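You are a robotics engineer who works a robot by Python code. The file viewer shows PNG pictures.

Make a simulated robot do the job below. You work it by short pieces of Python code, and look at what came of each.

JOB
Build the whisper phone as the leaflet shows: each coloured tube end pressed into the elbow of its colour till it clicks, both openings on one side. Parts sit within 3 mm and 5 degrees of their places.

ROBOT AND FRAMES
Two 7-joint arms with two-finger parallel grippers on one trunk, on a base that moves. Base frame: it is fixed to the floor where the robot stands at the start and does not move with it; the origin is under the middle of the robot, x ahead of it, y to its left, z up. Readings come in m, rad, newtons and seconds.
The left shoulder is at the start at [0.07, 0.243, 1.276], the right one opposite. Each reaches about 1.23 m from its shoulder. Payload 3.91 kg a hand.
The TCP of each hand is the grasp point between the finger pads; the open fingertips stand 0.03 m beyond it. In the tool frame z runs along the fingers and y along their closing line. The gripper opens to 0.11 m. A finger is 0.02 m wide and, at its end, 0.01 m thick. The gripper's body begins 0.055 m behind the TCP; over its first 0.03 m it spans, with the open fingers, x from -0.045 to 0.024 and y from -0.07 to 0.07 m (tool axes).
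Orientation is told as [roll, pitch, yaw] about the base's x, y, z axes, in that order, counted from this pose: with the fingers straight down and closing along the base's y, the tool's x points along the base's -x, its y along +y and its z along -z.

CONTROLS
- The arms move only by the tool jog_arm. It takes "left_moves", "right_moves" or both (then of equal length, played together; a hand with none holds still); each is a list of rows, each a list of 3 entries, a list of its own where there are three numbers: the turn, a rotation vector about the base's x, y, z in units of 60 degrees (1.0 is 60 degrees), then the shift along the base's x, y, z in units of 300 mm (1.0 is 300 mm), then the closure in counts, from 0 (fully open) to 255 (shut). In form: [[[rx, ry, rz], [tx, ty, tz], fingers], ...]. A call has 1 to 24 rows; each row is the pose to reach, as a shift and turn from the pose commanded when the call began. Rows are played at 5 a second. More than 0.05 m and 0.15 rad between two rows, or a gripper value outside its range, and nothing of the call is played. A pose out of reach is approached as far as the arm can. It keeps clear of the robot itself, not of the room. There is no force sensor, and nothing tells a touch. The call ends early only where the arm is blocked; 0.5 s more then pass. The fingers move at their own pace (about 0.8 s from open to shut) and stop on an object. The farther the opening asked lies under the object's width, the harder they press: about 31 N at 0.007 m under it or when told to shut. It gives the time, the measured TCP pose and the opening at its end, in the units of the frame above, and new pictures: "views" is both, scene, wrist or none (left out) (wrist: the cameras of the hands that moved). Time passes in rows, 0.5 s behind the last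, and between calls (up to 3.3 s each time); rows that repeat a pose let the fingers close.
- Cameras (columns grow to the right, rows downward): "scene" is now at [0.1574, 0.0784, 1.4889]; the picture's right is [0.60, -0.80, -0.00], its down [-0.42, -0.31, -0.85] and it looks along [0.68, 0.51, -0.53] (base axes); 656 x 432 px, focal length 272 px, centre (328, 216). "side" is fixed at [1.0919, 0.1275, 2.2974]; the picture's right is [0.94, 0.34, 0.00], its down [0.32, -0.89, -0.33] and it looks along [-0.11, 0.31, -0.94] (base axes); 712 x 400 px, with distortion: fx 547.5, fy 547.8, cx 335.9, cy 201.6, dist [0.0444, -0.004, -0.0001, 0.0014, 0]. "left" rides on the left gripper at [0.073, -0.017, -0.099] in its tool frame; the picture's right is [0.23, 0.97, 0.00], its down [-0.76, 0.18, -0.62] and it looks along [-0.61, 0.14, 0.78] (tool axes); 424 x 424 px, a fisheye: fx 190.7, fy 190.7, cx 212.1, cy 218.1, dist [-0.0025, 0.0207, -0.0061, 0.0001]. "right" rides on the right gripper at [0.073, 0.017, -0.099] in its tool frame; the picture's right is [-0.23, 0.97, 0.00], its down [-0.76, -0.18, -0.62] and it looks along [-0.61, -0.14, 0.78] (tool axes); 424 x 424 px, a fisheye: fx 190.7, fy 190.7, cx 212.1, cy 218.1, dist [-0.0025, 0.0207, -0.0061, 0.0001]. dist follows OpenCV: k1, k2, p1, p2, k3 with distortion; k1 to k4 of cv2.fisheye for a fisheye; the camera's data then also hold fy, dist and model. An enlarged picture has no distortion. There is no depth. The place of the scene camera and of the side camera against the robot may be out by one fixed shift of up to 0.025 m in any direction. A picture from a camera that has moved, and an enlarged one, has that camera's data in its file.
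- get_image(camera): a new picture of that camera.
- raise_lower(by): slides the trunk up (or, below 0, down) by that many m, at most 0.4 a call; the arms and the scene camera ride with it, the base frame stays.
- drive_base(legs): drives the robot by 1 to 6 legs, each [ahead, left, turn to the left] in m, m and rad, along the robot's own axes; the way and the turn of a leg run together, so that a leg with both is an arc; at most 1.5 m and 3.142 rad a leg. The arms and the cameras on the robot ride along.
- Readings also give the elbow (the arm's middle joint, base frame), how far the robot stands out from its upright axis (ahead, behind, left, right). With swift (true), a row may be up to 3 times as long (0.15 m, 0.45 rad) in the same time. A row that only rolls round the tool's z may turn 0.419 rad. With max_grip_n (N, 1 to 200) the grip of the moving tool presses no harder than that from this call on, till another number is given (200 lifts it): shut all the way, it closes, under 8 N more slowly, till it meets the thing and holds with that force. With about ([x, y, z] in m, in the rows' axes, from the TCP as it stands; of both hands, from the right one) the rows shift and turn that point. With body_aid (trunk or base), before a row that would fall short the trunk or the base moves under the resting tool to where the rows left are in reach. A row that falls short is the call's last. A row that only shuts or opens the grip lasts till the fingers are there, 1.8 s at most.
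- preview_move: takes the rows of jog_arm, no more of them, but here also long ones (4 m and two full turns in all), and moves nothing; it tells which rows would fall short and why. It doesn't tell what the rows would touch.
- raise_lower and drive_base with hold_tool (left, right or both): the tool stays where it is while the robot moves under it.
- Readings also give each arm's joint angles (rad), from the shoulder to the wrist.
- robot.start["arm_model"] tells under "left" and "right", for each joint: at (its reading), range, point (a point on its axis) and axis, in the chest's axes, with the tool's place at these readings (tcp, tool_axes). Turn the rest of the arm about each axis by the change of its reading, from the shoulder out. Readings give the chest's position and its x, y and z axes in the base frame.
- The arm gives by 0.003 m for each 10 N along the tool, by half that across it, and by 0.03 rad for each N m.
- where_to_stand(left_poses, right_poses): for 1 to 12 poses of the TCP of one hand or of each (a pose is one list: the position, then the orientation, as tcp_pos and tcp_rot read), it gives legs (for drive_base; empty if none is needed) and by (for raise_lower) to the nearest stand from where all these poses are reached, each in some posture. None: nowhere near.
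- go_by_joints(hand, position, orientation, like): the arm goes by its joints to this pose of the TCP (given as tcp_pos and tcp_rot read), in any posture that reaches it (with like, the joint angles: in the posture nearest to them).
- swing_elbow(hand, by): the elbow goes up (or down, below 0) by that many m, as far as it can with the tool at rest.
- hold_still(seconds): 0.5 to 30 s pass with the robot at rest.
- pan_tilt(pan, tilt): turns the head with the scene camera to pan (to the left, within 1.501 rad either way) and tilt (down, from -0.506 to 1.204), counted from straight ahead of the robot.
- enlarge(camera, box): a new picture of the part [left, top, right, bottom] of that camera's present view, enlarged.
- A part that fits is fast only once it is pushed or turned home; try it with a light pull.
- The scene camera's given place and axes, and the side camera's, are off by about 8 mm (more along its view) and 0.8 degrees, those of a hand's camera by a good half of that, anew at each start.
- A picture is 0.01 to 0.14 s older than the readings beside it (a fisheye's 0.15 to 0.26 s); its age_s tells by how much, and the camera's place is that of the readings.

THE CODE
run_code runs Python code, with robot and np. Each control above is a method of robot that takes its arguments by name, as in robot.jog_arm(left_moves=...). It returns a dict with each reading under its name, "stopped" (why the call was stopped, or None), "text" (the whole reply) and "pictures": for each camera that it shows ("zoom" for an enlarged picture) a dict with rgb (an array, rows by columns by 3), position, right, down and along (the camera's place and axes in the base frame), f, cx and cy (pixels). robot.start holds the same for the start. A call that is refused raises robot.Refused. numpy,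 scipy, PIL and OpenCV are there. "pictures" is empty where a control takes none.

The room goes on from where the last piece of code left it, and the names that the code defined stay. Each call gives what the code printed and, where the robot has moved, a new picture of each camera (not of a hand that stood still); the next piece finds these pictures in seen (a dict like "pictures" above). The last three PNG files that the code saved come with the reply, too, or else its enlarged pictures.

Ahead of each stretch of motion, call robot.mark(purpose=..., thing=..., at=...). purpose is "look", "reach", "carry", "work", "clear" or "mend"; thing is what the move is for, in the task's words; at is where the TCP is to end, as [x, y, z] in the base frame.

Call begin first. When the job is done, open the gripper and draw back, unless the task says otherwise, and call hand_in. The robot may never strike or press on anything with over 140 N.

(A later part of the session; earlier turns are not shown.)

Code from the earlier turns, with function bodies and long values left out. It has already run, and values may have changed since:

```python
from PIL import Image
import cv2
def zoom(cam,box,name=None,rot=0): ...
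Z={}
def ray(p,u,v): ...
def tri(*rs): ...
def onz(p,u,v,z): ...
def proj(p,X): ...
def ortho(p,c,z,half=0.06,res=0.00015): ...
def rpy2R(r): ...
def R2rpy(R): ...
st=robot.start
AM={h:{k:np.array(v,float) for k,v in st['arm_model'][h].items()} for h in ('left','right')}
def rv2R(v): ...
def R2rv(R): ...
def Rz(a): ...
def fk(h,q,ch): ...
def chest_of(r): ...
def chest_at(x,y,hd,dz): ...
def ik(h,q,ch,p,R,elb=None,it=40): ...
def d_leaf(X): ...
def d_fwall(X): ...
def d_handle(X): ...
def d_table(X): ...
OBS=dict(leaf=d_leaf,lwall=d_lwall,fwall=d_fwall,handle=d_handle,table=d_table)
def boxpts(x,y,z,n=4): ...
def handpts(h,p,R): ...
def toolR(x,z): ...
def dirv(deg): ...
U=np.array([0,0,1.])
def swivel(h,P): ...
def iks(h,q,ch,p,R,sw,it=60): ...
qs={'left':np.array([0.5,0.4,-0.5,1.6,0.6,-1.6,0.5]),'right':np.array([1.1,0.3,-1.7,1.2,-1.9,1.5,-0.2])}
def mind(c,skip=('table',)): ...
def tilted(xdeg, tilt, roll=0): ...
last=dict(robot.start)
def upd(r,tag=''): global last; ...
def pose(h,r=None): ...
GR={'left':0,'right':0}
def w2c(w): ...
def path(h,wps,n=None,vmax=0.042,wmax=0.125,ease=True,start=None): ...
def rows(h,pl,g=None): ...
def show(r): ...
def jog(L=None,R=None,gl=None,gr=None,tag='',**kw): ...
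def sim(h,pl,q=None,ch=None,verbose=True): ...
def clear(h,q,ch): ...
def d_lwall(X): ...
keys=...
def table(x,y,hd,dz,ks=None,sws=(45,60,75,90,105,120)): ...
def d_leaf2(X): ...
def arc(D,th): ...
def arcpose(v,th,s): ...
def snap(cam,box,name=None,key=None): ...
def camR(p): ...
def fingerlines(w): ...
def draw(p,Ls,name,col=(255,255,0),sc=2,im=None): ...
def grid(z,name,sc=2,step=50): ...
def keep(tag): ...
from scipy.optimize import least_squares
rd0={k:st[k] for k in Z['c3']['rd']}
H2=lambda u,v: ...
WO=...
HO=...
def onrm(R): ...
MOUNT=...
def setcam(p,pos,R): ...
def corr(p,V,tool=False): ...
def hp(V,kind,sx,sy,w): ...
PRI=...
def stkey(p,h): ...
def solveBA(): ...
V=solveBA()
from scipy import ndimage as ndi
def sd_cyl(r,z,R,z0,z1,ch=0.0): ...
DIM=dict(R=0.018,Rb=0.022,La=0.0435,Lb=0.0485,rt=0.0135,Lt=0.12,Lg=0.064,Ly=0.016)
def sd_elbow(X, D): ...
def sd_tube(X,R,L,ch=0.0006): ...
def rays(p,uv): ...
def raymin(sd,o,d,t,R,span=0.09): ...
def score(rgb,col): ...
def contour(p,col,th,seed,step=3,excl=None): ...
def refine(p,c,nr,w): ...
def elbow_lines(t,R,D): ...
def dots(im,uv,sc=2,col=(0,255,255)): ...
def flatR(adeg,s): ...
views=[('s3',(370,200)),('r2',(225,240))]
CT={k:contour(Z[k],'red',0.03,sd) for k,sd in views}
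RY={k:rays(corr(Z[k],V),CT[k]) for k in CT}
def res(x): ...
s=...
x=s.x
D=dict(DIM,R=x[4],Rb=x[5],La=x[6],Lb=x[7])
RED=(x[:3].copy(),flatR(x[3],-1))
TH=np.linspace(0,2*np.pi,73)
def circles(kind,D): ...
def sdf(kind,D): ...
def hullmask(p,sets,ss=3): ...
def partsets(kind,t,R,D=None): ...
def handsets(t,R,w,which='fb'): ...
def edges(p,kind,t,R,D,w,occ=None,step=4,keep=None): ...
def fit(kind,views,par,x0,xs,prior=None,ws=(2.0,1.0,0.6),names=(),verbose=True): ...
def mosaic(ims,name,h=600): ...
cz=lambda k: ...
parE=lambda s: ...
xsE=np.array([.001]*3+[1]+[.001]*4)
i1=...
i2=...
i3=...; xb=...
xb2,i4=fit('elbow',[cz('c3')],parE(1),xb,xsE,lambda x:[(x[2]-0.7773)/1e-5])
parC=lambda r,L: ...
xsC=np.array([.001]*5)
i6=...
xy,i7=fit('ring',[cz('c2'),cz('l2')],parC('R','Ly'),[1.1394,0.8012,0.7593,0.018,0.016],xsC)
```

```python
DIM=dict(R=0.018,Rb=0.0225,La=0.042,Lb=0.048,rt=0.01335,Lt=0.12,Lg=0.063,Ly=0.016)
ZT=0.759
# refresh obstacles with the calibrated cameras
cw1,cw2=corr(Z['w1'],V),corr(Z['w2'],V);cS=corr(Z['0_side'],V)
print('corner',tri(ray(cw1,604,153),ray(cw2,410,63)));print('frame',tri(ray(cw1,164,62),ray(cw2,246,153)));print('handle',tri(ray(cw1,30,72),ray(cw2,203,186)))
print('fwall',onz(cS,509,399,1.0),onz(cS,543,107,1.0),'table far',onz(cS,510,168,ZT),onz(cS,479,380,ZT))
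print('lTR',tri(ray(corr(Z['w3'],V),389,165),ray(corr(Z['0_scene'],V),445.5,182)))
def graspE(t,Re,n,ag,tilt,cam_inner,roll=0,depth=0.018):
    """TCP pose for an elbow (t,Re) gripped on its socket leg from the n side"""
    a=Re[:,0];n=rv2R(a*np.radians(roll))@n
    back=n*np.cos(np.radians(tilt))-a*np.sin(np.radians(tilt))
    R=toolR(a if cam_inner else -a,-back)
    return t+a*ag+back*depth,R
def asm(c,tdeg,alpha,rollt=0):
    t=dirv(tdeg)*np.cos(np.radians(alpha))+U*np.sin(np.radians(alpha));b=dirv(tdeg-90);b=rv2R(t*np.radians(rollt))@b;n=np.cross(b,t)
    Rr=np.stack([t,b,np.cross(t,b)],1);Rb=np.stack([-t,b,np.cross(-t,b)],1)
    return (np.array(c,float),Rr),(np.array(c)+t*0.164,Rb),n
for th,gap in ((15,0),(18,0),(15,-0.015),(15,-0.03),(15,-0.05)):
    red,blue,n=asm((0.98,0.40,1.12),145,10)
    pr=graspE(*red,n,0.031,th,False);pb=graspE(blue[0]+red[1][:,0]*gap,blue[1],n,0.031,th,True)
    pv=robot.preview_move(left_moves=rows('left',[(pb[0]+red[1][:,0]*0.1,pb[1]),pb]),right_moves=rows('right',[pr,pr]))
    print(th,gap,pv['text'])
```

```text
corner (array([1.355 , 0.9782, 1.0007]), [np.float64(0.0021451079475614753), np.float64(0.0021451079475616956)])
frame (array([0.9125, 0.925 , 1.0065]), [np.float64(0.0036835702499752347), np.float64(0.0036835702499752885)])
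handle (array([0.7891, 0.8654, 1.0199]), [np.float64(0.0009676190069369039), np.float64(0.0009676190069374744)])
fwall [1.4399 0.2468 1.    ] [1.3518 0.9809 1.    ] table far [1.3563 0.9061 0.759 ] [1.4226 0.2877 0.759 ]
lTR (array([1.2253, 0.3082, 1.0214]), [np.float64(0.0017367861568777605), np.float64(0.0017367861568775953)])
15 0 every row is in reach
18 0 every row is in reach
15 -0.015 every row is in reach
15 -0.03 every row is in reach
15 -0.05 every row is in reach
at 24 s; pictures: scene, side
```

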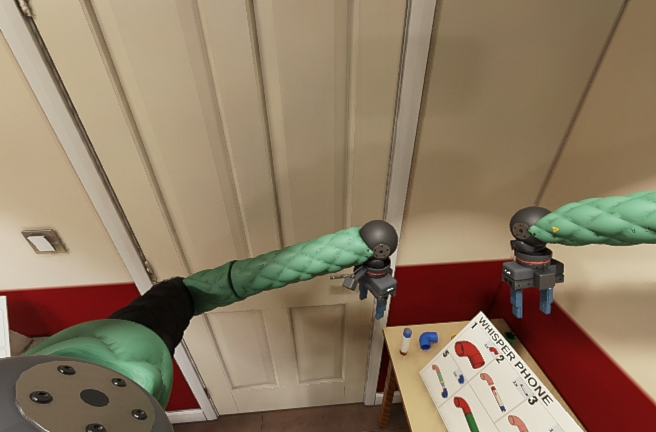

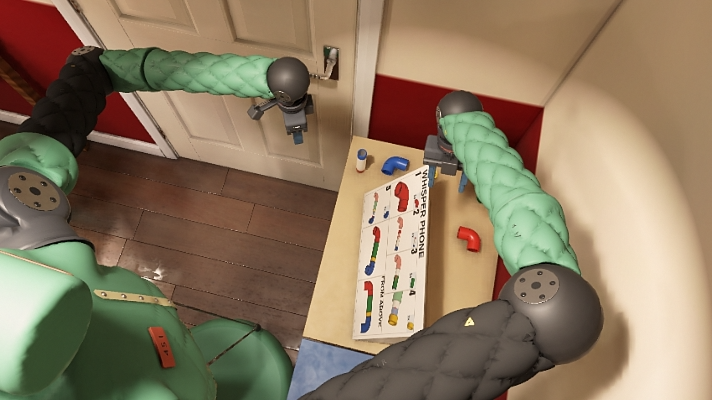

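```python
LTL=np.array([1.118,0.716,1.027]);LTR=np.array([1.222,0.306,1.027]);LBL=np.array([0.970,0.680,0.759]);LBR=np.array([1.074,0.272,0.759])
def d_lwall(X):
    d=(0.927+0.113*(X[:,0]-0.9125)-X[:,1])*0.9936
    return d-np.where((X[:,0]<0.935)&(X[:,0]>0.81),0.02,0)
def d_fwall(X): return (1.353+0.116*(0.98-X[:,1])-X[:,0])*0.9934
def d_handle(X):
    a=np.array([0.675,0.850,1.02]);b=np.array([0.795,0.864,1.02]);e=b-a;u=np.clip((X-a)@e/(e@e),0,1)
    return np.linalg.norm(X-a-u[:,None]*e,axis=1)-0.012
def d_table(X):
    dx=np.maximum(0.877+0.112*(0.852-X[:,1])-X[:,0],0);dz=np.maximum(X[:,2]-0.759,0)
    return np.hypot(dx,dz)
c0=corr(Z['0_scene'],V);L2=[onz(c0,487,176,1.027),onz(c0,622,198,1.027),onz(c0,466,245,0.759)]
OBS.update(lwall=d_lwall,fwall=d_fwall,handle=d_handle,table=d_table)
def handpts(h,p,R):
    s=-1 if h=='left' else 1
    B=np.vstack([boxpts((-0.024,0.024),(-0.057,0.057),(-0.10,-0.055)),boxpts((-0.046,0),(-0.018,0.018),(-0.085,-0.05),3),boxpts((0.058,0.097),(s*0.019-0.018,s*0.019+0.018),(-0.125,-0.088),3),boxpts((-0.011,0.011),(-0.046,0.046),(-0.055,0.03),3)])
    return p+B@R.T
def simsw(h,pl,sws,ch=None,q=None):
    ch=ch or chest_of(last);q00=np.array(last[h+'_joint angles']) if q is None else q;s0=swivel(h,fk(h,q00,ch)[2])
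    for sw in sws:
        q=q00;worst={};em=0
        for i,(p,R) in enumerate(pl):
            q,e=iks(h,q,ch,p,R,s0+(sw-s0)*min(1,(i+1)/(0.6*len(pl))),it=12);em=max(em,e)
            for k,v in clear(h,q,ch).items(): worst[k]=tuple(np.minimum(worst.get(k,(9,9)),v).round(3).tolist())
        print(' sw',sw,q.round(2),round(em,3),{k:v for k,v in worst.items() if min(v)<0.1})
RED=(np.array([1.3118,0.6572,0.7773]),flatR(-85.4,-1))
gp,gR=graspE(*RED,U,0.031,17,False,depth=0.020)
print(gp,R2rpy(gR))
t0,Rn=pose('right')
pl=path('right',[((1.255,0.64,1.07),gR),((1.305,0.635,0.95),gR),(gp+[0,0,0.075],gR)])
sim('right',pl);simsw('right',pl,(100,115,130,140))
print(robot.preview_move(right_moves=rows('right',pl))['text'])
```

```text
[1.3138 0.6321 0.7964] [ 0.     -0.2967 -1.4905]
sim right 10 rows q [ 1.42  0.2  -2.33  0.94 -1.18  1.15 -0.03] err 0.0 elb [1.29  0.3   1.369] sw 129.3 {'leaf': (0.129, 0.063), 'lwall': (0.214, 0.189), 'fwall': (0.025, 0.02), 'handle': (0.427, 0.397), 'table': (0.178, 0.081), 'leaf2': (0.28, 0.424)}
 sw 100 [ 1.22  0.31 -1.82  0.94 -1.65  1.39  0.  ] 0.0 {'leaf': (0.125, 0.063), 'fwall': (-0.002, 0.02), 'table': (0.178, 0.081)}
 sw 115 [ 1.33  0.27 -2.09  0.94 -1.42  1.27 -0.  ] 0.0 {'leaf': (0.129, 0.063), 'fwall': (0.008, 0.02), 'table': (0.178, 0.081)}
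 sw 130 [ 1.43  0.2  -2.35  0.94 -1.17  1.15 -0.04] 0.0 {'leaf': (0.129, 0.063), 'fwall': (0.029, 0.02), 'table': (0.178, 0.081)}
 sw 140 [ 1.48  0.14 -2.51  0.94 -1.    1.07 -0.08] 0.0 {'leaf': (0.129, 0.063), 'fwall': (0.03, 0.02), 'table': (0.178, 0.081)}
every row is in reach
at 24 s; pictures: scene, side
```

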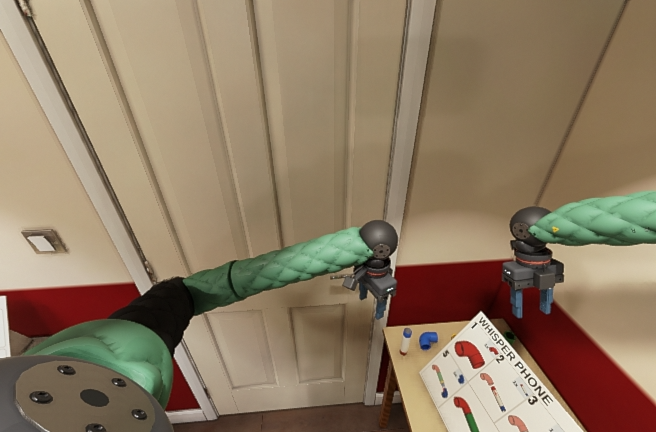

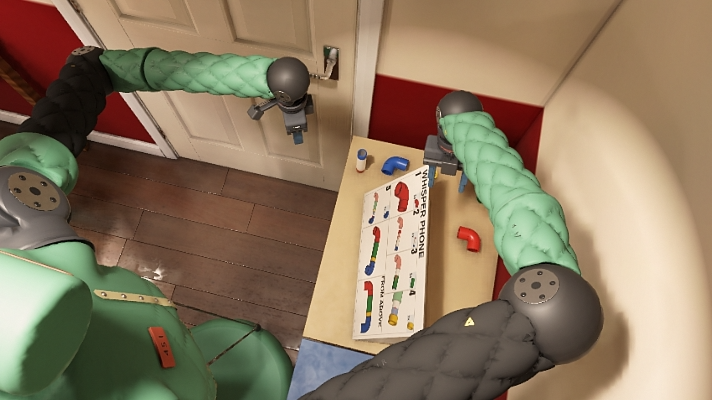

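```python
pl=path('right',[((1.225,0.66,1.085),gR),((1.262,0.655,0.93),gR)])
sim('right',pl);simsw('right',pl,(110,130))
robot.mark(purpose='reach',thing='red elbow',at=gp.tolist())
r=jog(R=pl,tag='rdown1')
print(clear('right',np.array(last['right_joint angles']),chest_of(last)))
def look(cam,X,half,key,name=None):
    """enlarge the camera around the world point X (half-size in m)"""
    f=dict(robot.get_image(camera=cam)['pictures'][cam]);f['cam']=cam;c=corr(f,V)
    uv=proj(c,X)[0];d=np.linalg.norm(np.array(X)-c['position']);H,W=f['rgb'].shape[:2]
    hp_=max(f['f']*half/d,H/12)
    box=[uv[0]-hp_*W/H,uv[1]-hp_,uv[0]+hp_*W/H,uv[1]+hp_]
    box=[int(round(np.clip(b,0,m))) for b,m in zip(box,(W,H,W,H))]
    return snap(cam,box,name,key)
look('right',RED[0]+RED[1]@[0.015,0.015,0],0.05,'r3')
parP=lambda s:(lambda x:(x[:3],flatR(x[3],s),DIM))
x3,im=fit('elbow',[cz('r3')],parP(-1),[*RED[0],-85.4],xsE[:4],ws=(3,1.5,.6));mosaic(im,'a.png')
```

```text
sim right 8 rows q [ 1.51  0.18 -2.32  1.06 -1.17  1.18  0.07] err 0.0 elb [1.286 0.314 1.416] sw 128.4 {'leaf': (0.09, 0.052), 'lwall': (0.198, 0.171), 'fwall': (0.041, 0.069), 'handle': (0.422, 0.393), 'table': (0.236, 0.139), 'leaf2': (0.329, 0.451)}
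 sw 110 [ 1.38  0.27 -2.01  1.06 -1.46  1.35  0.11] 0.0 {'leaf': (0.09, 0.052), 'fwall': (0.018, 0.069)}
 sw 130 [ 1.52  0.17 -2.35  1.06 -1.15  1.17  0.06] 0.0 {'leaf': (0.09, 0.052), 'fwall': (0.046, 0.069)}
stopped: None clock 26.8
left [0.7902, 0.6623, 1.1308] [-0.003, 0.001, 0.528] w 0.06 q [ 0.534  0.881 -0.634  2.176  1.077 -1.897  0.478] elb [0.3098, 0.5954, 1.1796] sw 60.5
right [1.2638, 0.6574, 0.9317] [-0.003, -0.298, -1.49] w 0.056 q [ 1.475  0.243 -2.196  1.096 -1.302  1.239  0.103] elb [1.3032, 0.2901, 1.4048] sw 120.7
base [0.6788, -0.0003, 0.963] chest [0.6843, 0.0097, 1.476] [-0.921, 0.019]
{'leaf': (0.093, 0.071), 'lwall': (0.215, 0.187), 'fwall': (0.037, 0.066), 'handle': (0.444, 0.431), 'table': (0.245, 0.147), 'leaf2': (0.306, 0.445)}
elbow [  1.3134   0.6588   0.7775 -85.3251] med mm [0.085] [209]
at 27 s; pictures: scene, right, side, a.png
```

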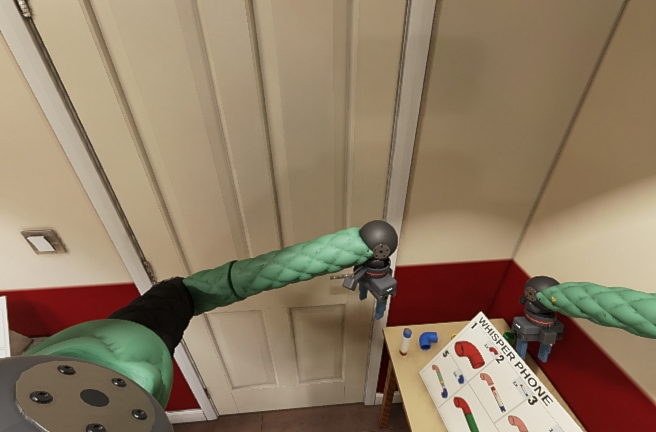

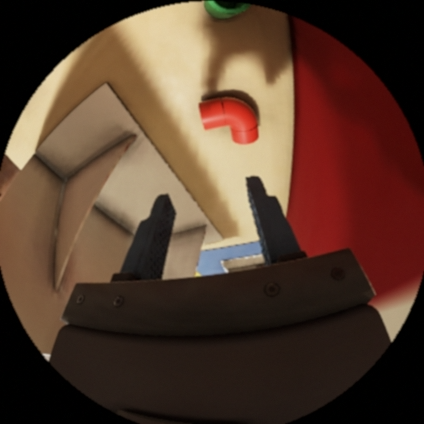

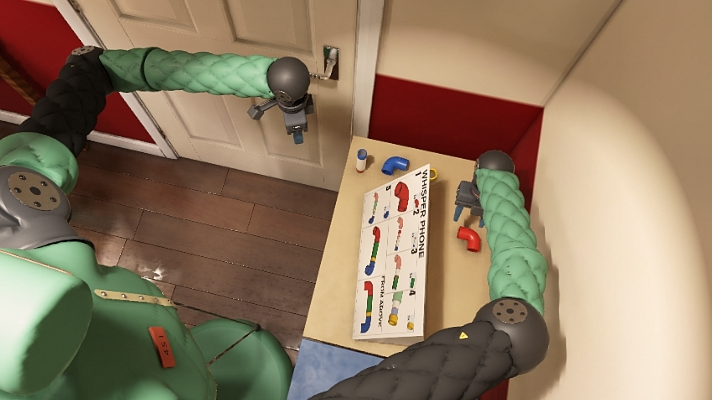

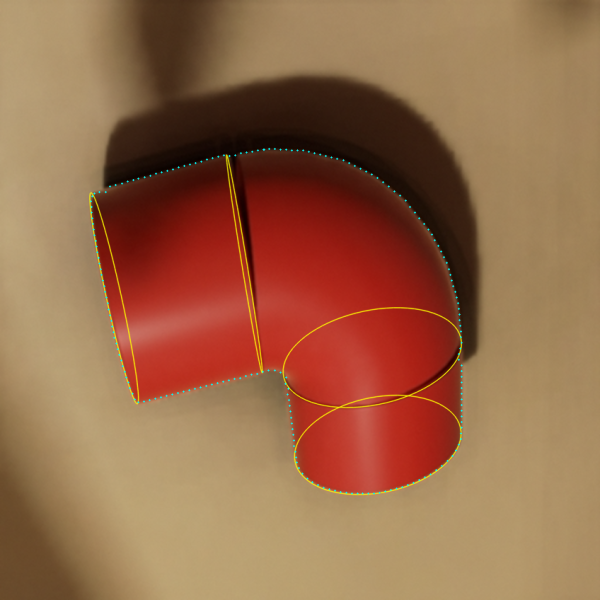

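```python
def ct(k):
    """hand picture, placed by the TCP reading and the calibrated mount"""
    p=Z[k];h=p['cam']
    if h not in AM: return corr(p,V)
    q=corr(p,V,True);t,R=pose(h,p['rd']);return setcam(q,t+R@q['position'],R@camR(q))
x3,im=fit('elbow',[dict(p=ct('r3'))],parP(-1),x3,xsE[:4],ws=(3,1.5,.6))
gp,gR=graspE(x3[:3],flatR(-85.35,-1),U,0.031,17,False,depth=0.020)
pl=path('right',[(gp+[-0.015,0.005,0.08],gR),(gp+[0,0,0.04],gR)],vmax=0.035)
simsw('right',pl+[(gp,gR)],(95,105,120))
r=jog(R=pl,tag='rdown2')
print(clear('right',np.array(last['right_joint angles']),chest_of(last)))
look('right',x3[:3]+RED[1]@[0.015,0.015,0],0.05,'r4')
occH=lambda h,k,which='fb':handsets(*pose(h,Z[k]['rd']),Z[k]['rd'][h+'_width'],which)
x4,im=fit('elbow',[dict(p=ct('r4'),occ=occH('right','r4'))],parP(-1),x3,xsE[:4],ws=(3,1.5,.6));mosaic(im,'a.png')
```

```text
elbow [  1.3115   0.659    0.7792 -85.4188] med mm [0.081] [208]
 sw 95 [ 1.11  0.23 -1.74  0.74 -1.74  1.35 -0.09] 0.0 {'leaf': (0.077, 0.08), 'fwall': (0.03, 0.02), 'table': (0.105, 0.007)}
 sw 105 [ 1.17  0.21 -1.91  0.74 -1.58  1.29 -0.08] 0.0 {'leaf': (0.085, 0.08), 'fwall': (0.03, 0.02), 'table': (0.105, 0.007)}
 sw 120 [ 1.25  0.17 -2.17  0.74 -1.33  1.19 -0.09] 0.0 {'leaf': (0.091, 0.08), 'fwall': (0.03, 0.02), 'table': (0.105, 0.007)}
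stopped: None clock 28.2
left [0.7902, 0.6623, 1.1309] [-0.003, 0.001, 0.528] w 0.06 q [ 0.536  0.881 -0.632  2.178  1.08  -1.899  0.478] elb [0.3092, 0.594, 1.1812] sw 60.5
right [1.3135, 0.6301, 0.838] [-0.002, -0.297, -1.49] w 0.056 q [ 1.33   0.248 -2.162  0.923 -1.36   1.201 -0.014] elb [1.297, 0.2758, 1.329] sw 119.1
base [0.6788, -0.0003, 0.963] chest [0.6849, 0.0101, 1.4742] [-0.921, 0.019]
{'leaf': (0.12, 0.137), 'lwall': (0.244, 0.216), 'fwall': (0.03, 0.02), 'handle': (0.489, 0.493), 'table': (0.151, 0.054), 'leaf2': (0.231, 0.417)}
elbow [  1.3128   0.6569   0.7736 -85.4424] med mm [0.066] [203]
at 28 s; pictures: scene, right, side, a.png
```

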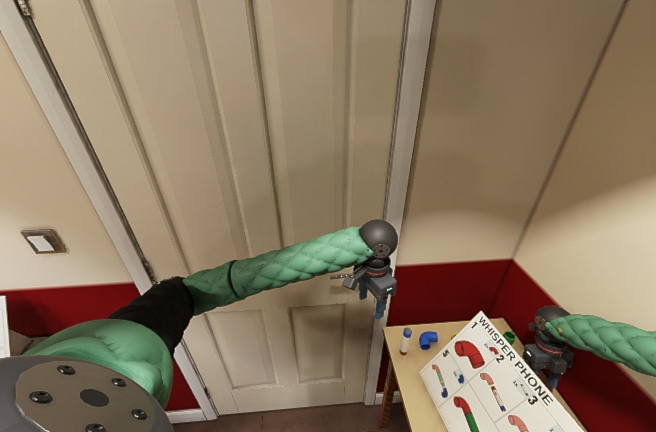

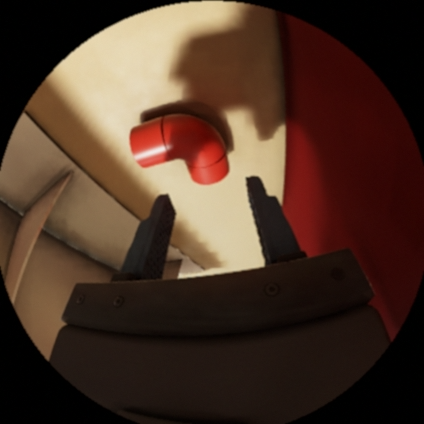

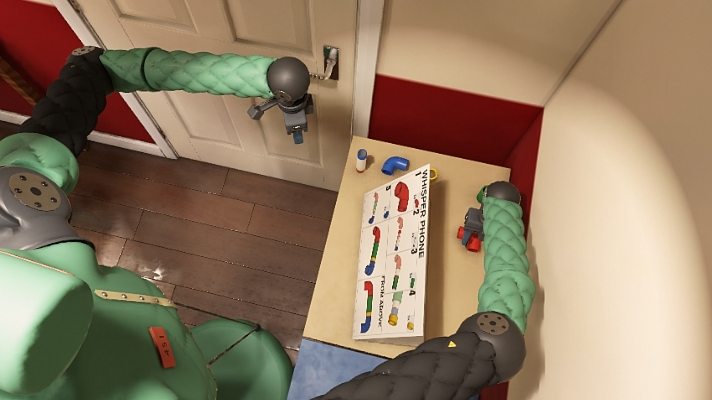

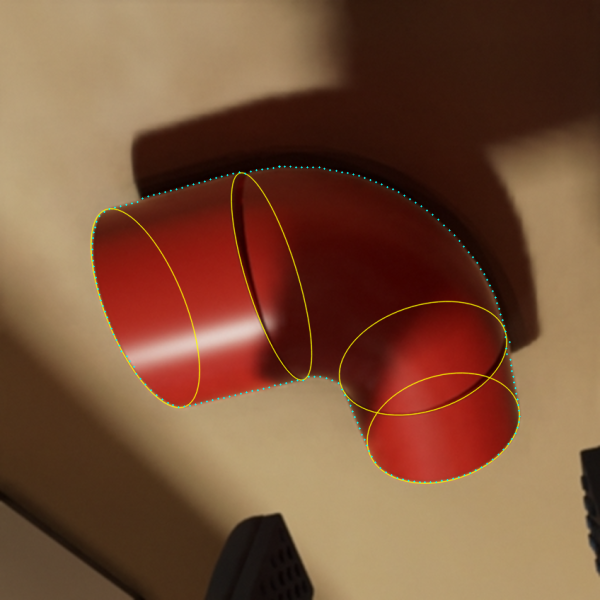

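```python
g=robot.get_image(camera='right');print(g['text'],[k for k in g])
look('right',x3[:3]+RED[1]@[0.015,0.015,0],0.05,'r5')
print(Z['r4']['position'],Z['r5']['position'],Z['r5']['age_s'])
x5,im=fit('elbow',[dict(p=ct('r5'),occ=occH('right','r5'))],parP(-1),x4,xsE[:4],ws=(3,1.5,.6))
x5b,im=fit('elbow',[dict(p=corr(Z['r5'],V),occ=occH('right','r5'))],parP(-1),x4,xsE[:4],ws=(3,1.5,.6))
```

```text
taken ['stopped', 'text', 'taken', 'pictures']
[1.3233 0.7319 0.9125] [1.3233 0.7319 0.9125] 0.216
elbow [  1.3128   0.6569   0.7736 -85.4428] med mm [0.066] [202]
elbow [  1.3132   0.6592   0.7746 -85.3982] med mm [0.06] [202]
at 28 s; pictures: 078_zoom.png
```

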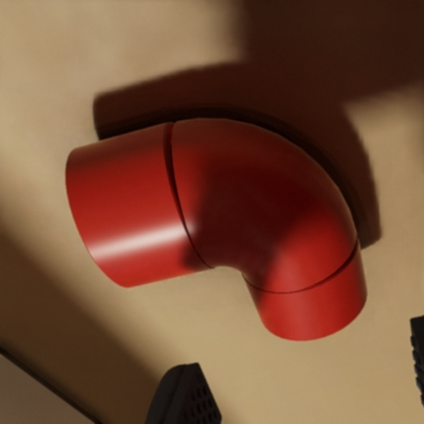

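```python
r=upd(robot.hold_still(seconds=0.5),'hold');show(r)
look('right',x3[:3]+RED[1]@[0.015,0.015,0],0.05,'r6')
print(Z['r6']['position'],Z['r6']['age_s'])
x6,im=fit('elbow',[dict(p=ct('r6'),occ=occH('right','r6'))],parP(-1),x4,xsE[:4],ws=(3,1.5,.6))
x6b,im=fit('elbow',[dict(p=corr(Z['r6'],V),occ=occH('right','r6'))],parP(-1),x4,xsE[:4],ws=(3,1.5,.6))
x6c,im=fit('elbow',[dict(p=ct('r6'),occ=occH('right','r6'))],parE(-1),[*x6,0.018,0.0225,0.042,0.048],xsE,lambda x:[(x[2]-x6[2])/1e-5],ws=(1.5,.6))
mosaic(im,'a.png')
```

```text
stopped: None clock 28.7
left [0.7903, 0.6623, 1.1308] [-0.003, 0.001, 0.528] w 0.06 q [ 0.536  0.881 -0.632  2.176  1.08  -1.899  0.478] elb [0.3108, 0.5923, 1.1805] sw 60.5
right [1.3134, 0.63, 0.8381] [-0.001, -0.294, -1.489] w 0.056 q [ 1.332  0.248 -2.164  0.925 -1.36   1.201 -0.012] elb [1.2928, 0.2752, 1.3289] sw 119.2
base [0.6788, -0.0004, 0.963] chest [0.685, 0.0099, 1.4742] [-0.921, 0.019]
[1.3232 0.7318 0.9127] 0.224
elbow [  1.3119   0.657    0.7765 -85.3461] med mm [0.067] [204]
elbow [  1.3124   0.6592   0.7775 -85.4262] med mm [0.063] [204]
elbow [  1.3119   0.657    0.7765 -85.2928   0.0179   0.0226   0.0422   0.0481] med mm [0.047] [205]
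at 29 s; pictures: scene, side, a.png
```

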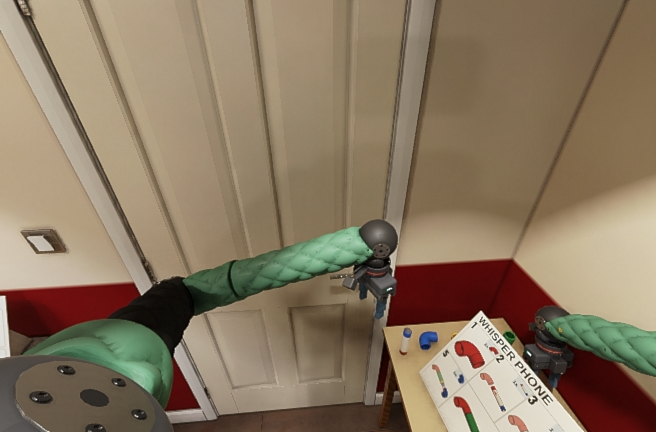

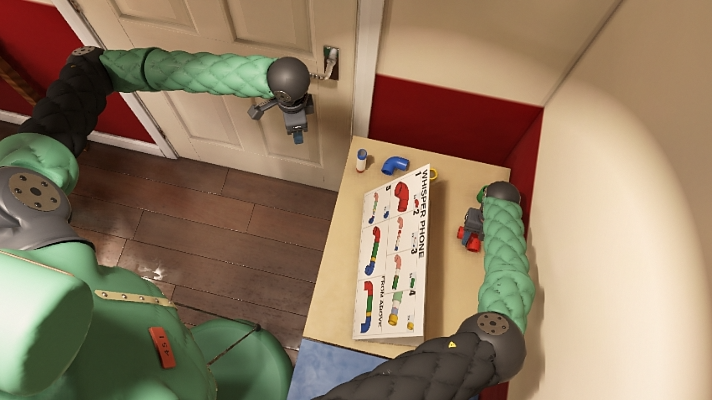

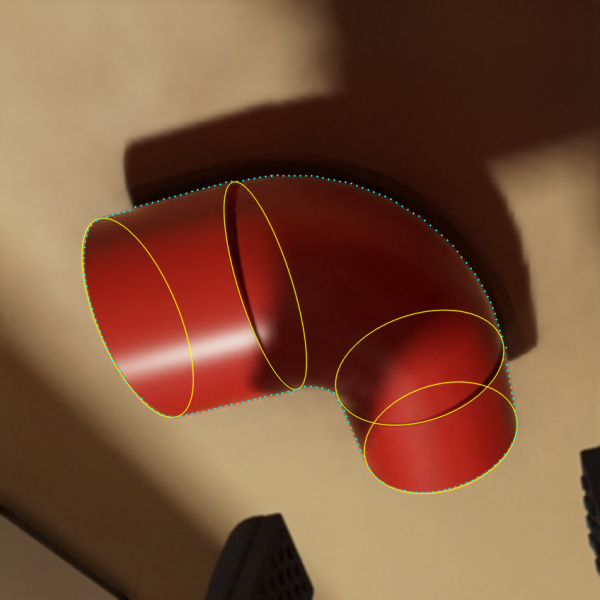

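```python
RED=(x6[:3].copy(),flatR(-85.35,-1))
gp,gR=graspE(*RED,U,0.031,17,False,depth=0.020)
p0,_=pose('right')
pl=[(p0+(gp-p0)*u,gR) for u in (0.25,0.6,0.85,0.97,1.0,1.0)]
r=jog(R=pl,gr=[GR['right']]*5+[255],tag='grasp red')
r=upd(robot.hold_still(seconds=0.5),'hold');show(r)
look('right',RED[0]+RED[1]@[0.02,0.012,0],0.055,'r7')
x7,im=fit('elbow',[dict(p=ct('r7'),occ=occH('right','r7'))],parP(-1),x6,xsE[:4],ws=(3,1.5,.6))
t,R=pose('right');draw(ct('r7'),[t+L@R.T for L in fingerlines(last['right_width']+0.002)],'a.png',col=(0,255,0),im=im[0]);
```

```text
stopped: None clock 30.8
left [0.7903, 0.6623, 1.1308] [-0.003, 0.001, 0.528] w 0.06 q [ 0.536  0.881 -0.632  2.176  1.08  -1.899  0.478] elb [0.3108, 0.5923, 1.1805] sw 60.5
right [1.3133, 0.6331, 0.796] [0.001, -0.302, -1.493] w 0.0354 q [ 1.258  0.195 -2.157  0.794 -1.36   1.192 -0.066] elb [1.2682, 0.283, 1.291] sw 118.9
base [0.6788, -0.0003, 0.963] chest [0.6848, 0.01, 1.4742] [-0.921, 0.019]
stopped: None clock 31.3
left [0.7902, 0.6623, 1.1308] [-0.003, 0.001, 0.528] w 0.06 q [ 0.536  0.881 -0.632  2.176  1.08  -1.899  0.478] elb [0.3108, 0.5923, 1.1805] sw 60.5
right [1.3133, 0.6331, 0.796] [0.001, -0.302, -1.493] w 0.0354 q [ 1.258  0.195 -2.157  0.794 -1.36   1.192 -0.066] elb [1.2682, 0.283, 1.291] sw 118.9
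base [0.6788, -0.0003, 0.963] chest [0.6848, 0.01, 1.4742] [-0.921, 0.019]
elbow [  1.3114   0.6581   0.7777 -85.6962] med mm [0.06] [144]
at 31 s; pictures: scene, right, side, a.png
```

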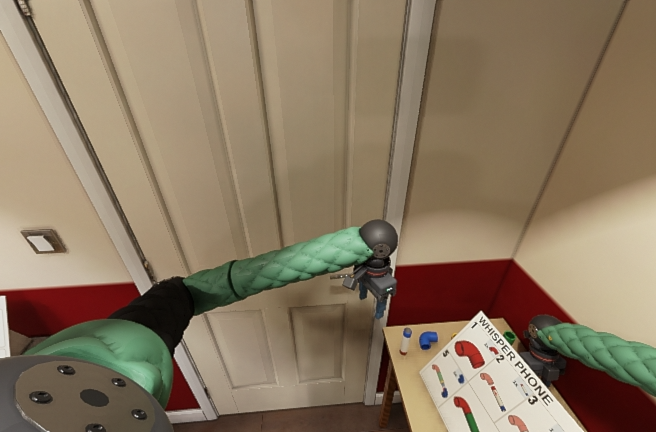

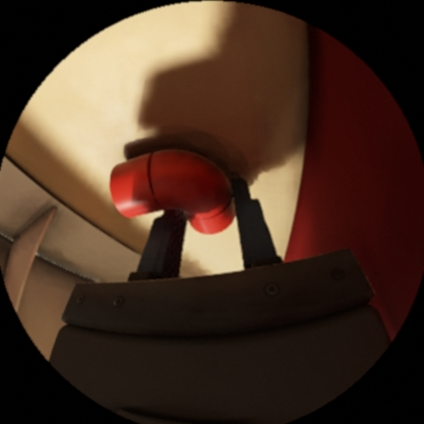

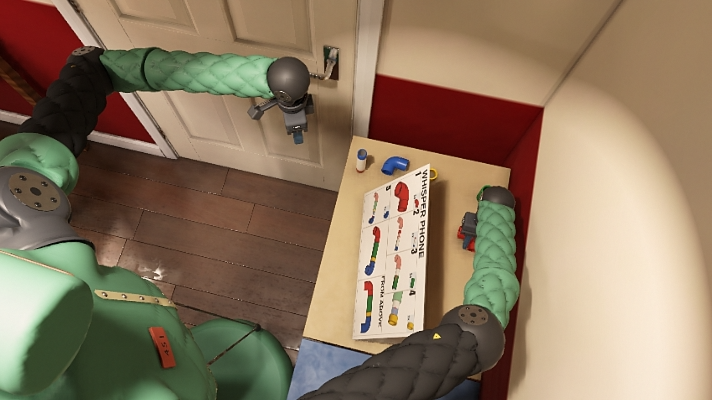

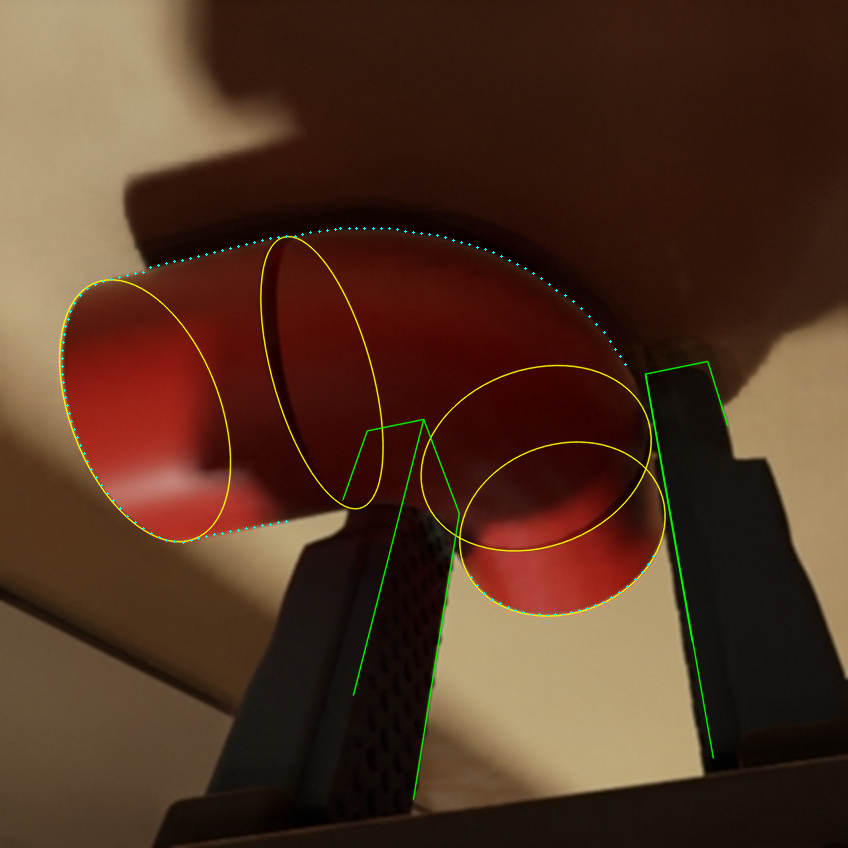

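```python
def inv(t,R): return -R.T@t,R.T
def mul(A,B): return A[0]+A[1]@B[0],A[1]@B[1]
INH={}
INH['red']=mul(inv(*pose('right')),(x7[:3],flatR(x7[3],-1)));print(INH['red'])
TUBE=np.array([0.9348,0.7515,ZT]);GREEN=np.array([1.3034,0.7851,ZT]);RING=np.array([1.140,0.8015,ZT]);BLUE=(np.array([1.0148,0.8028,0.7773]),flatR(-91.8,1))
def evalB(x,y,hd,c,tdeg,alpha,sws=(60,75,90,105,120),picks=True):
    global keys
    red,blue,n=asm(c,tdeg,alpha);t=red[1][:,0];b=red[1][:,1]
    keys=dict(hold=('right',*mul(red,inv(*INH['red']))),ins=('left',red[0]+t*0.18,toolR(-b,-t)),blueA=('left',*graspE(*blue,n,0.031,17,True,depth=0.02)))
    if picks: keys.update(tube=('left',TUBE+[0,0,0.118],tilted(205,0)),green=('left',GREEN+[0,0,0.068],tilted(187,0)),ring=('left',RING+[0,0.006,0.035],tilted(277,12)),ring0=('left',RING+[0,0,0.034],tilted(187,0)),blue=('left',*graspE(*BLUE,U,0.031,17,True,depth=0.02)))
    ch=chest_at(x,y,np.radians(hd),0.2);print('stance',x,y,hd,c,tdeg,alpha)
    for k,(h,p,R) in keys.items():
        s='';q=qs[h].copy()
        if k=='hold': q=np.array([0.5,0.9,-1.0,2.1,-1.0,1.0,2.0])
        for sw in sws:
            q,e=iks(h,q,ch,p,R,sw);c_=clear(h,q,ch);d,kk=mind(c_) if k not in('hold',) else min((v[0],k) for k,v in c_.items())
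            s+=f" {sw}:{'X' if e>0.004 else ''}{d:.2f}{kk[:2]}"
            if sw==90: q9=q;hc=min((v[1],k) for k,v in c_.items() if k!='table')
        print(' ',k,s,q9.round(2),hc)
evalB(0.68,0.0,20,(1.0,0.33,1.08),112,30)
evalB(0.69,-0.02,14,(1.0,0.30,1.10),108,30)
```

```text
(array([0.0294, 0.    , 0.01  ]), array([[-0.9547,  0.0026,  0.2974],
       [-0.003 , -1.    , -0.001 ],
       [ 0.2974, -0.0018,  0.9547]]))
stance 0.68 0.0 20 (1.0, 0.33, 1.08) 112 30
  hold  60:X0.12le 75:X0.09fw 90:X0.05fw 105:X0.03fw 120:X0.03fw [ 1.31  0.35 -1.9   2.23 -2.43  0.66  3.  ] (0.159, 'leaf')
  ins  60:0.19lw 75:0.12lw 90:0.07lw 105:X0.06lw 120:X0.11lw [-0.87  1.24  0.48  2.33  2.17 -0.97  0.2 ] (0.234, 'leaf')
  blueA  60:X0.11lw 75:X0.05lw 90:X0.02lw 105:X0.02lw 120:X0.06lw [ 1.13  1.24 -1.48  2.51  1.18 -1.73  2.94] (0.184, 'leaf')
  tube  60:0.10ha 75:0.10ha 90:0.08lw 105:0.04lw 120:0.02lw [-0.27  1.16 -0.22  1.81  1.04 -1.23  0.42] (0.054, 'leaf')
  green  60:-0.01le 75:0.01le 90:0.03le 105:0.05le 120:0.07le [ 0.92  0.76 -1.34  0.99  1.31 -1.14  0.  ] (0.026, 'fwall')
  ring  60:0.06lw 75:0.06lw 90:0.06lw 105:0.06lw 120:0.05lw [ 0.6   0.96 -1.04  1.18  1.44 -1.13  1.39] (0.078, 'leaf')
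  ring0  60:0.03le 75:0.03le 90:0.04le 105:0.04le 120:0.04le [ 0.59  0.98 -1.06  1.28  1.17 -1.11  0.03] (0.052, 'leaf')
  blue  60:0.06lw 75:0.04ha 90:0.04ha 105:0.04lw 120:0.03lw [ 0.21  1.07 -0.68  1.4   1.43 -1.2   1.23] (0.01, 'leaf')
stance 0.69 -0.02 14 (1.0, 0.3, 1.1) 108 30
  hold  60:X0.13le 75:X0.10fw 90:X0.06fw 105:X0.04fw 120:X0.05fw [ 1.34  0.26 -1.89  2.24 -2.45  0.7   3.  ] (0.185, 'leaf')
  ins  60:0.22lw 75:0.15lw 90:0.10lw 105:X0.09lw 120:X0.14lw [-1.11  1.13  0.75  2.37  2.2  -1.05  0.17] (0.241, 'leaf')
  blueA  60:X0.13lw 75:X0.07lw 90:X0.04lw 105:X0.04lw 120:X0.09lw [ 0.87  1.38 -1.19  2.51  1.19 -1.75  2.89] (0.168, 'leaf')
  tube  60:0.11ha 75:0.10ha 90:0.10ha 105:0.07lw 120:0.04lw [-0.61  1.09  0.16  1.81  1.04 -1.23  0.34] (0.054, 'leaf')
  green  60:-0.01le 75:0.01le 90:0.03le 105:0.05le 120:0.07le [ 0.79  0.9  -1.18  1.05  1.29 -1.14 -0.01] (0.026, 'fwall')
  ring  60:0.06lw 75:0.06lw 90:0.06lw 105:0.06lw 120:0.06lw [ 0.36  1.05 -0.76  1.2   1.43 -1.14  1.35] (0.078, 'leaf')
  ring0  60:0.02le 75:0.03le 90:0.03le 105:0.04le 120:0.04le [ 0.34  1.06 -0.77  1.3   1.16 -1.12 -0.01] (0.052, 'leaf')
  blue  60:0.06lw 75:0.06ha 90:0.05ha 105:0.05lw 120:0.05lw [-0.1   1.08 -0.33  1.41  1.42 -1.21  1.18] (0.01, 'leaf')
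at 31 s; pictures: none, as the robot has not moved
```

```python
def evalC(x,y,hd,c,tdeg,alpha,rollt,sws=(45,60,75,90,105)):
    red,blue,n=asm(c,tdeg,alpha,rollt);t=red[1][:,0];b=red[1][:,1]
    K=dict(hold=('right',*mul(red,inv(*INH['red']))),holdF=('right',*mul(red,inv(*INH['red']))),ins=('left',red[0]+t*0.18,toolR(-b,-t)),ins2=('left',red[0]+t*0.11,toolR(-b,-t)),blueA=('left',*graspE(*blue,n,0.031,17,True,depth=0.02)))
    ch=chest_at(x,y,np.radians(hd),0.2);print('stance',x,y,hd,c,tdeg,alpha,rollt,'n',n.round(2))
    for k,(h,p,R) in K.items():
        s='';q=qs[h].copy()
        if k=='hold': q=np.array([0.5,0.6,-1.0,2.1,-1.5,1.0,-2.5])
        if k=='holdF': q=np.array([0.5,0.6,-1.0,2.1,1.2,-1.0,0.3])
        for sw in sws:
            q,e=iks(h,q,ch,p,R,sw);c_=clear(h,q,ch);d,kk=min((v[0],k) for k,v in c_.items())
            s+=f" {sw}:{'X' if e>0.004 else ''}{d:.2f}{kk[:2]}"
            if sw==75: q9=q;hc=min((v[1],k) for k,v in c_.items())
        print(' ',k,s,q9.round(2),hc)
evalC(0.68,-0.02,15,(0.99,0.33,0.92),97,17,0)
evalC(0.68,-0.02,15,(0.99,0.33,0.92),97,17,15)
evalC(0.68,-0.02,15,(0.99,0.33,0.92),97,17,-15)
evalC(0.68,-0.02,15,(1.0,0.30,0.90),97,25,0)
```

```text
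stance 0.68 -0.02 15 (0.99, 0.33, 0.92) 97 17 0 n [ 0.04 -0.29  0.96]
  hold  45:0.16le 60:0.14le 75:0.13le 90:0.09fw 105:0.07fw [ 1.01  0.18 -1.88  1.98 -2.57  0.94 -2.52] (0.092, 'leaf')
  holdF  45:0.16le 60:0.14le 75:0.13le 90:0.09fw 105:0.07fw [ 1.01  0.18 -1.88  1.98  0.57 -0.94  0.62] (0.092, 'leaf')
  ins  45:0.10le 60:0.10le 75:0.10le 90:0.10le 105:0.07lw [-0.45  0.89  0.07  1.85  2.13 -1.48 -0.19] (0.097, 'leaf')
  ins2  45:0.10le 60:0.10le 75:0.10le 90:0.10le 105:0.07lw [-0.42  0.88 -0.06  1.91  2.09 -1.35 -0.17] (0.095, 'leaf')
  blueA  45:0.17le 60:0.17le 75:0.12lw 90:0.07lw 105:0.04lw [-0.28  1.05 -0.26  2.34  0.83 -1.55  2.2 ] (0.097, 'leaf')
stance 0.68 -0.02 15 (0.99, 0.33, 0.92) 97 17 15 n [ 0.29 -0.25  0.92]
  hold  45:X0.13le 60:0.13le 75:0.13le 90:0.09fw 105:0.07fw [ 1.    0.22 -1.83  1.91 -2.18  0.79 -2.78] (0.091, 'leaf')
  holdF  45:0.13le 60:0.13le 75:0.13le 90:0.09fw 105:0.07fw [ 1.    0.22 -1.83  1.91  0.96 -0.79  0.36] (0.091, 'leaf')
  ins  45:0.10le 60:0.10le 75:0.10le 90:0.10le 105:0.07lw [-0.45  0.89  0.07  1.85  2.13 -1.48  0.07] (0.098, 'leaf')
  ins2  45:0.10le 60:0.10le 75:0.10le 90:0.10le 105:0.07lw [-0.42  0.88 -0.06  1.91  2.09 -1.35  0.09] (0.095, 'leaf')
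  blueA  45:X0.13le 60:0.14le 75:0.11lw 90:0.06lw 105:0.04lw [-0.07  1.06 -0.44  2.25  1.04 -1.73  2.31] (0.095, 'leaf')
stance 0.68 -0.02 15 (0.99, 0.33, 0.92) 97 17 -15 n [-0.22 -0.31  0.92]
  hold  45:X0.18ta 60:X0.14le 75:0.13le 90:0.10fw 105:0.09fw [ 1.01  0.13 -1.95  2.01 -2.86  1.15 -2.37] (0.097, 'leaf')
  holdF  45:0.18ta 60:0.14le 75:0.13le 90:0.10fw 105:0.09fw [ 1.01  0.13 -1.95  2.01  0.28 -1.15  0.77] (0.096, 'leaf')
  ins  45:0.11le 60:0.11le 75:0.11le 90:0.11le 105:0.07lw [-0.45  0.89  0.07  1.85  2.13 -1.48 -0.45] (0.09, 'leaf')
  ins2  45:0.10le 60:0.10le 75:0.10le 90:0.10le 105:0.07lw [-0.42  0.88 -0.06  1.91  2.09 -1.35 -0.44] (0.087, 'leaf')
  blueA  45:0.19le 60:0.19le 75:0.14lw 90:0.08lw 105:0.04lw [-0.5   0.99 -0.09  2.39  0.64 -1.34  2.08] (0.102, 'leaf')
stance 0.68 -0.02 15 (1.0, 0.3, 0.9) 97 25 0 n [ 0.05 -0.42  0.91]
  hold  45:X0.15le 60:0.15le 75:0.13le 90:0.10fw 105:X0.07fw [ 0.97  0.29 -1.9   2.01 -2.74  0.78 -2.49] (0.082, 'leaf')
  holdF  45:0.15le 60:0.15le 75:0.13le 90:0.10fw 105:0.07fw [ 0.97  0.29 -1.9   2.01  0.4  -0.78  0.65] (0.082, 'leaf')
  ins  45:0.12le 60:0.12le 75:0.12le 90:0.10lw 105:0.06lw [-0.45  0.91  0.02  1.96  1.99 -1.36 -0.09] (0.102, 'leaf')
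  ins2  45:0.11le 60:0.11le 75:0.11le 90:0.11lw 105:0.06lw [-0.39  0.91 -0.14  1.99  1.93 -1.24 -0.07] (0.095, 'leaf')
  blueA  45:0.17le 60:0.17le 75:0.11lw 90:0.07lw 105:0.05lw [-0.02  1.07 -0.61  2.37  0.7  -1.65  2.39] (0.095, 'leaf')
at 31 s; pictures: none, as the robot has not moved
```

```python
_,Rg=pose('right')
pl=path('right',[((1.305,0.645,0.85),Rg),((1.245,0.70,0.98),Rg),((1.185,0.715,1.12),Rg),((1.04,0.645,1.14),Rg)])
qsim=sim('right',pl);simsw('right',pl,(90,100,110,120))
def partclear(pl,name):
    X=np.vstack(circles('elbow',DIM))[::6] if name in('red','blue') else np.vstack(circles(name,DIM))[::6]
    w={}
    for P in pl:
        t,R=mul(P,INH[name])
        for k,f in OBS.items(): w[k]=round(min(w.get(k,9),float(f(t+X@R.T).min())),3)
    return {k:v for k,v in w.items() if v<0.12}
print(partclear(pl,'red'))
```

```text
sim right 15 rows q [ 1.7   0.18 -2.05  1.52 -1.24  1.39  0.53] err 0.0 elb [1.284 0.318 1.527] sw 114.4 {'leaf': (0.098, 0.048), 'lwall': (0.138, 0.111), 'fwall': (0.032, 0.022), 'handle': (0.328, 0.297), 'table': (0.123, 0.026), 'leaf2': (0.218, 0.431)}
 sw 90 [ 1.43  0.26 -1.66  1.52 -1.54  1.69  0.58] 0.0 {'leaf': (0.098, 0.048), 'fwall': (0.032, 0.022), 'table': (0.123, 0.026)}
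 sw 100 [ 1.54  0.24 -1.82  1.52 -1.42  1.57  0.57] 0.0 {'leaf': (0.098, 0.048), 'fwall': (0.032, 0.022), 'table': (0.123, 0.026)}
 sw 110 [ 1.66  0.2  -1.98  1.52 -1.3   1.45  0.54] 0.0 {'leaf': (0.098, 0.048), 'fwall': (0.032, 0.022), 'table': (0.123, 0.026)}
 sw 120 [ 1.76  0.15 -2.13  1.52 -1.17  1.33  0.5 ] 0.0 {'leaf': (0.098, 0.048), 'fwall': (0.032, 0.022), 'table': (0.123, 0.026)}
{'leaf': 0.05, 'fwall': 0.063, 'table': 0.021}
at 31 s; pictures: none, as the robot has not moved
```

```python
robot.mark(purpose='carry',thing='red elbow',at=[0.985,0.345,0.945])
r=jog(R=pl,tag='lift red')
for h in AM: print(h,clear(h,np.array(last[h+'_joint angles']),chest_of(last)))
# simulate the turn with both tools held
b0=np.array(last['robot x, y, heading']);b1=np.array([0.68,-0.02,np.radians(15)])
for h in AM:
    P_=pose(h)
    for sw in (None,75,90,105):
        q=np.array(last[h+'_joint angles']);w={};em=0;s0=swivel(h,fk(h,q,chest_of(last))[2])
        for u in np.linspace(0,1,11):
            c2=chest_at(*(b0+(b1-b0)*u),0.2)
            q,e=ik(h,q,c2,*P_) if sw is None else iks(h,q,c2,*P_,s0+(sw-s0)*u);em=max(em,e)
            for k,v in clear(h,q,c2).items(): w[k]=min(w.get(k,9),min(v))
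        print(h,sw,q.round(2),round(em,3),round(swivel(h,fk(h,q,c2)[2])),{k:v for k,v in w.items() if v<0.15})
```

```text
stopped: None clock 35.4
left [0.79, 0.6623, 1.1308] [-0.003, 0.001, 0.528] w 0.06 q [ 0.536  0.88  -0.635  2.176  1.077 -1.899  0.478] elb [0.3108, 0.5923, 1.1805] sw 60.4
right [1.0412, 0.6457, 1.1411] [0.004, -0.3, -1.491] w 0.0354 q [ 1.714  0.199 -2.044  1.546 -1.25   1.386  0.538] elb [1.2812, 0.3105, 1.535] sw 114.5
base [0.6788, -0.0003, 0.963] chest [0.6827, 0.0109, 1.4755] [-0.921, 0.019]
left {'leaf': (0.36, 0.309), 'lwall': (0.17, 0.195), 'fwall': (0.551, 0.548), 'handle': (0.255, 0.17), 'table': (0.46, 0.356), 'leaf2': (0.737, 0.689)}
right {'leaf': (0.203, 0.101), 'lwall': (0.199, 0.172), 'fwall': (0.053, 0.291), 'handle': (0.336, 0.305), 'table': (0.454, 0.356), 'leaf2': (0.439, 0.53)}
left None [ 0.04  2.2  -1.06  2.36  1.44 -0.46  0.75] 0.0 152 {'lwall': 0.073}
left 75 [-1.01  0.81  0.93  2.36  1.17 -1.7   0.39] 0.0 75 {}
left 90 [-1.15  0.93  1.07  2.36  1.26 -1.47  0.47] 0.088 81 {'lwall': 0.136}
left 105 [-1.15  0.9   1.35  2.43  1.37 -1.25  0.47] 0.284 74 {'lwall': 0.113}
right None [ 1.27 -0.4  -1.6   0.96 -1.8   1.84  0.18] 0.189 78 {'leaf': 0.045, 'fwall': 0.06}
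right 75 [ 1.25 -0.4  -1.59  0.96 -1.82  1.85  0.17] 0.189 77 {'leaf': 0.044, 'fwall': 0.059}
right 90 [ 1.39 -0.4  -1.75  0.96 -1.59  1.73  0.19] 0.194 91 {'leaf': 0.058, 'fwall': 0.059}
right 105 [ 1.53 -0.4  -1.9   0.98 -1.36  1.6   0.19] 0.21 105 {'leaf': 0.077, 'fwall': 0.059}
at 35 s; pictures: scene, right, side
```

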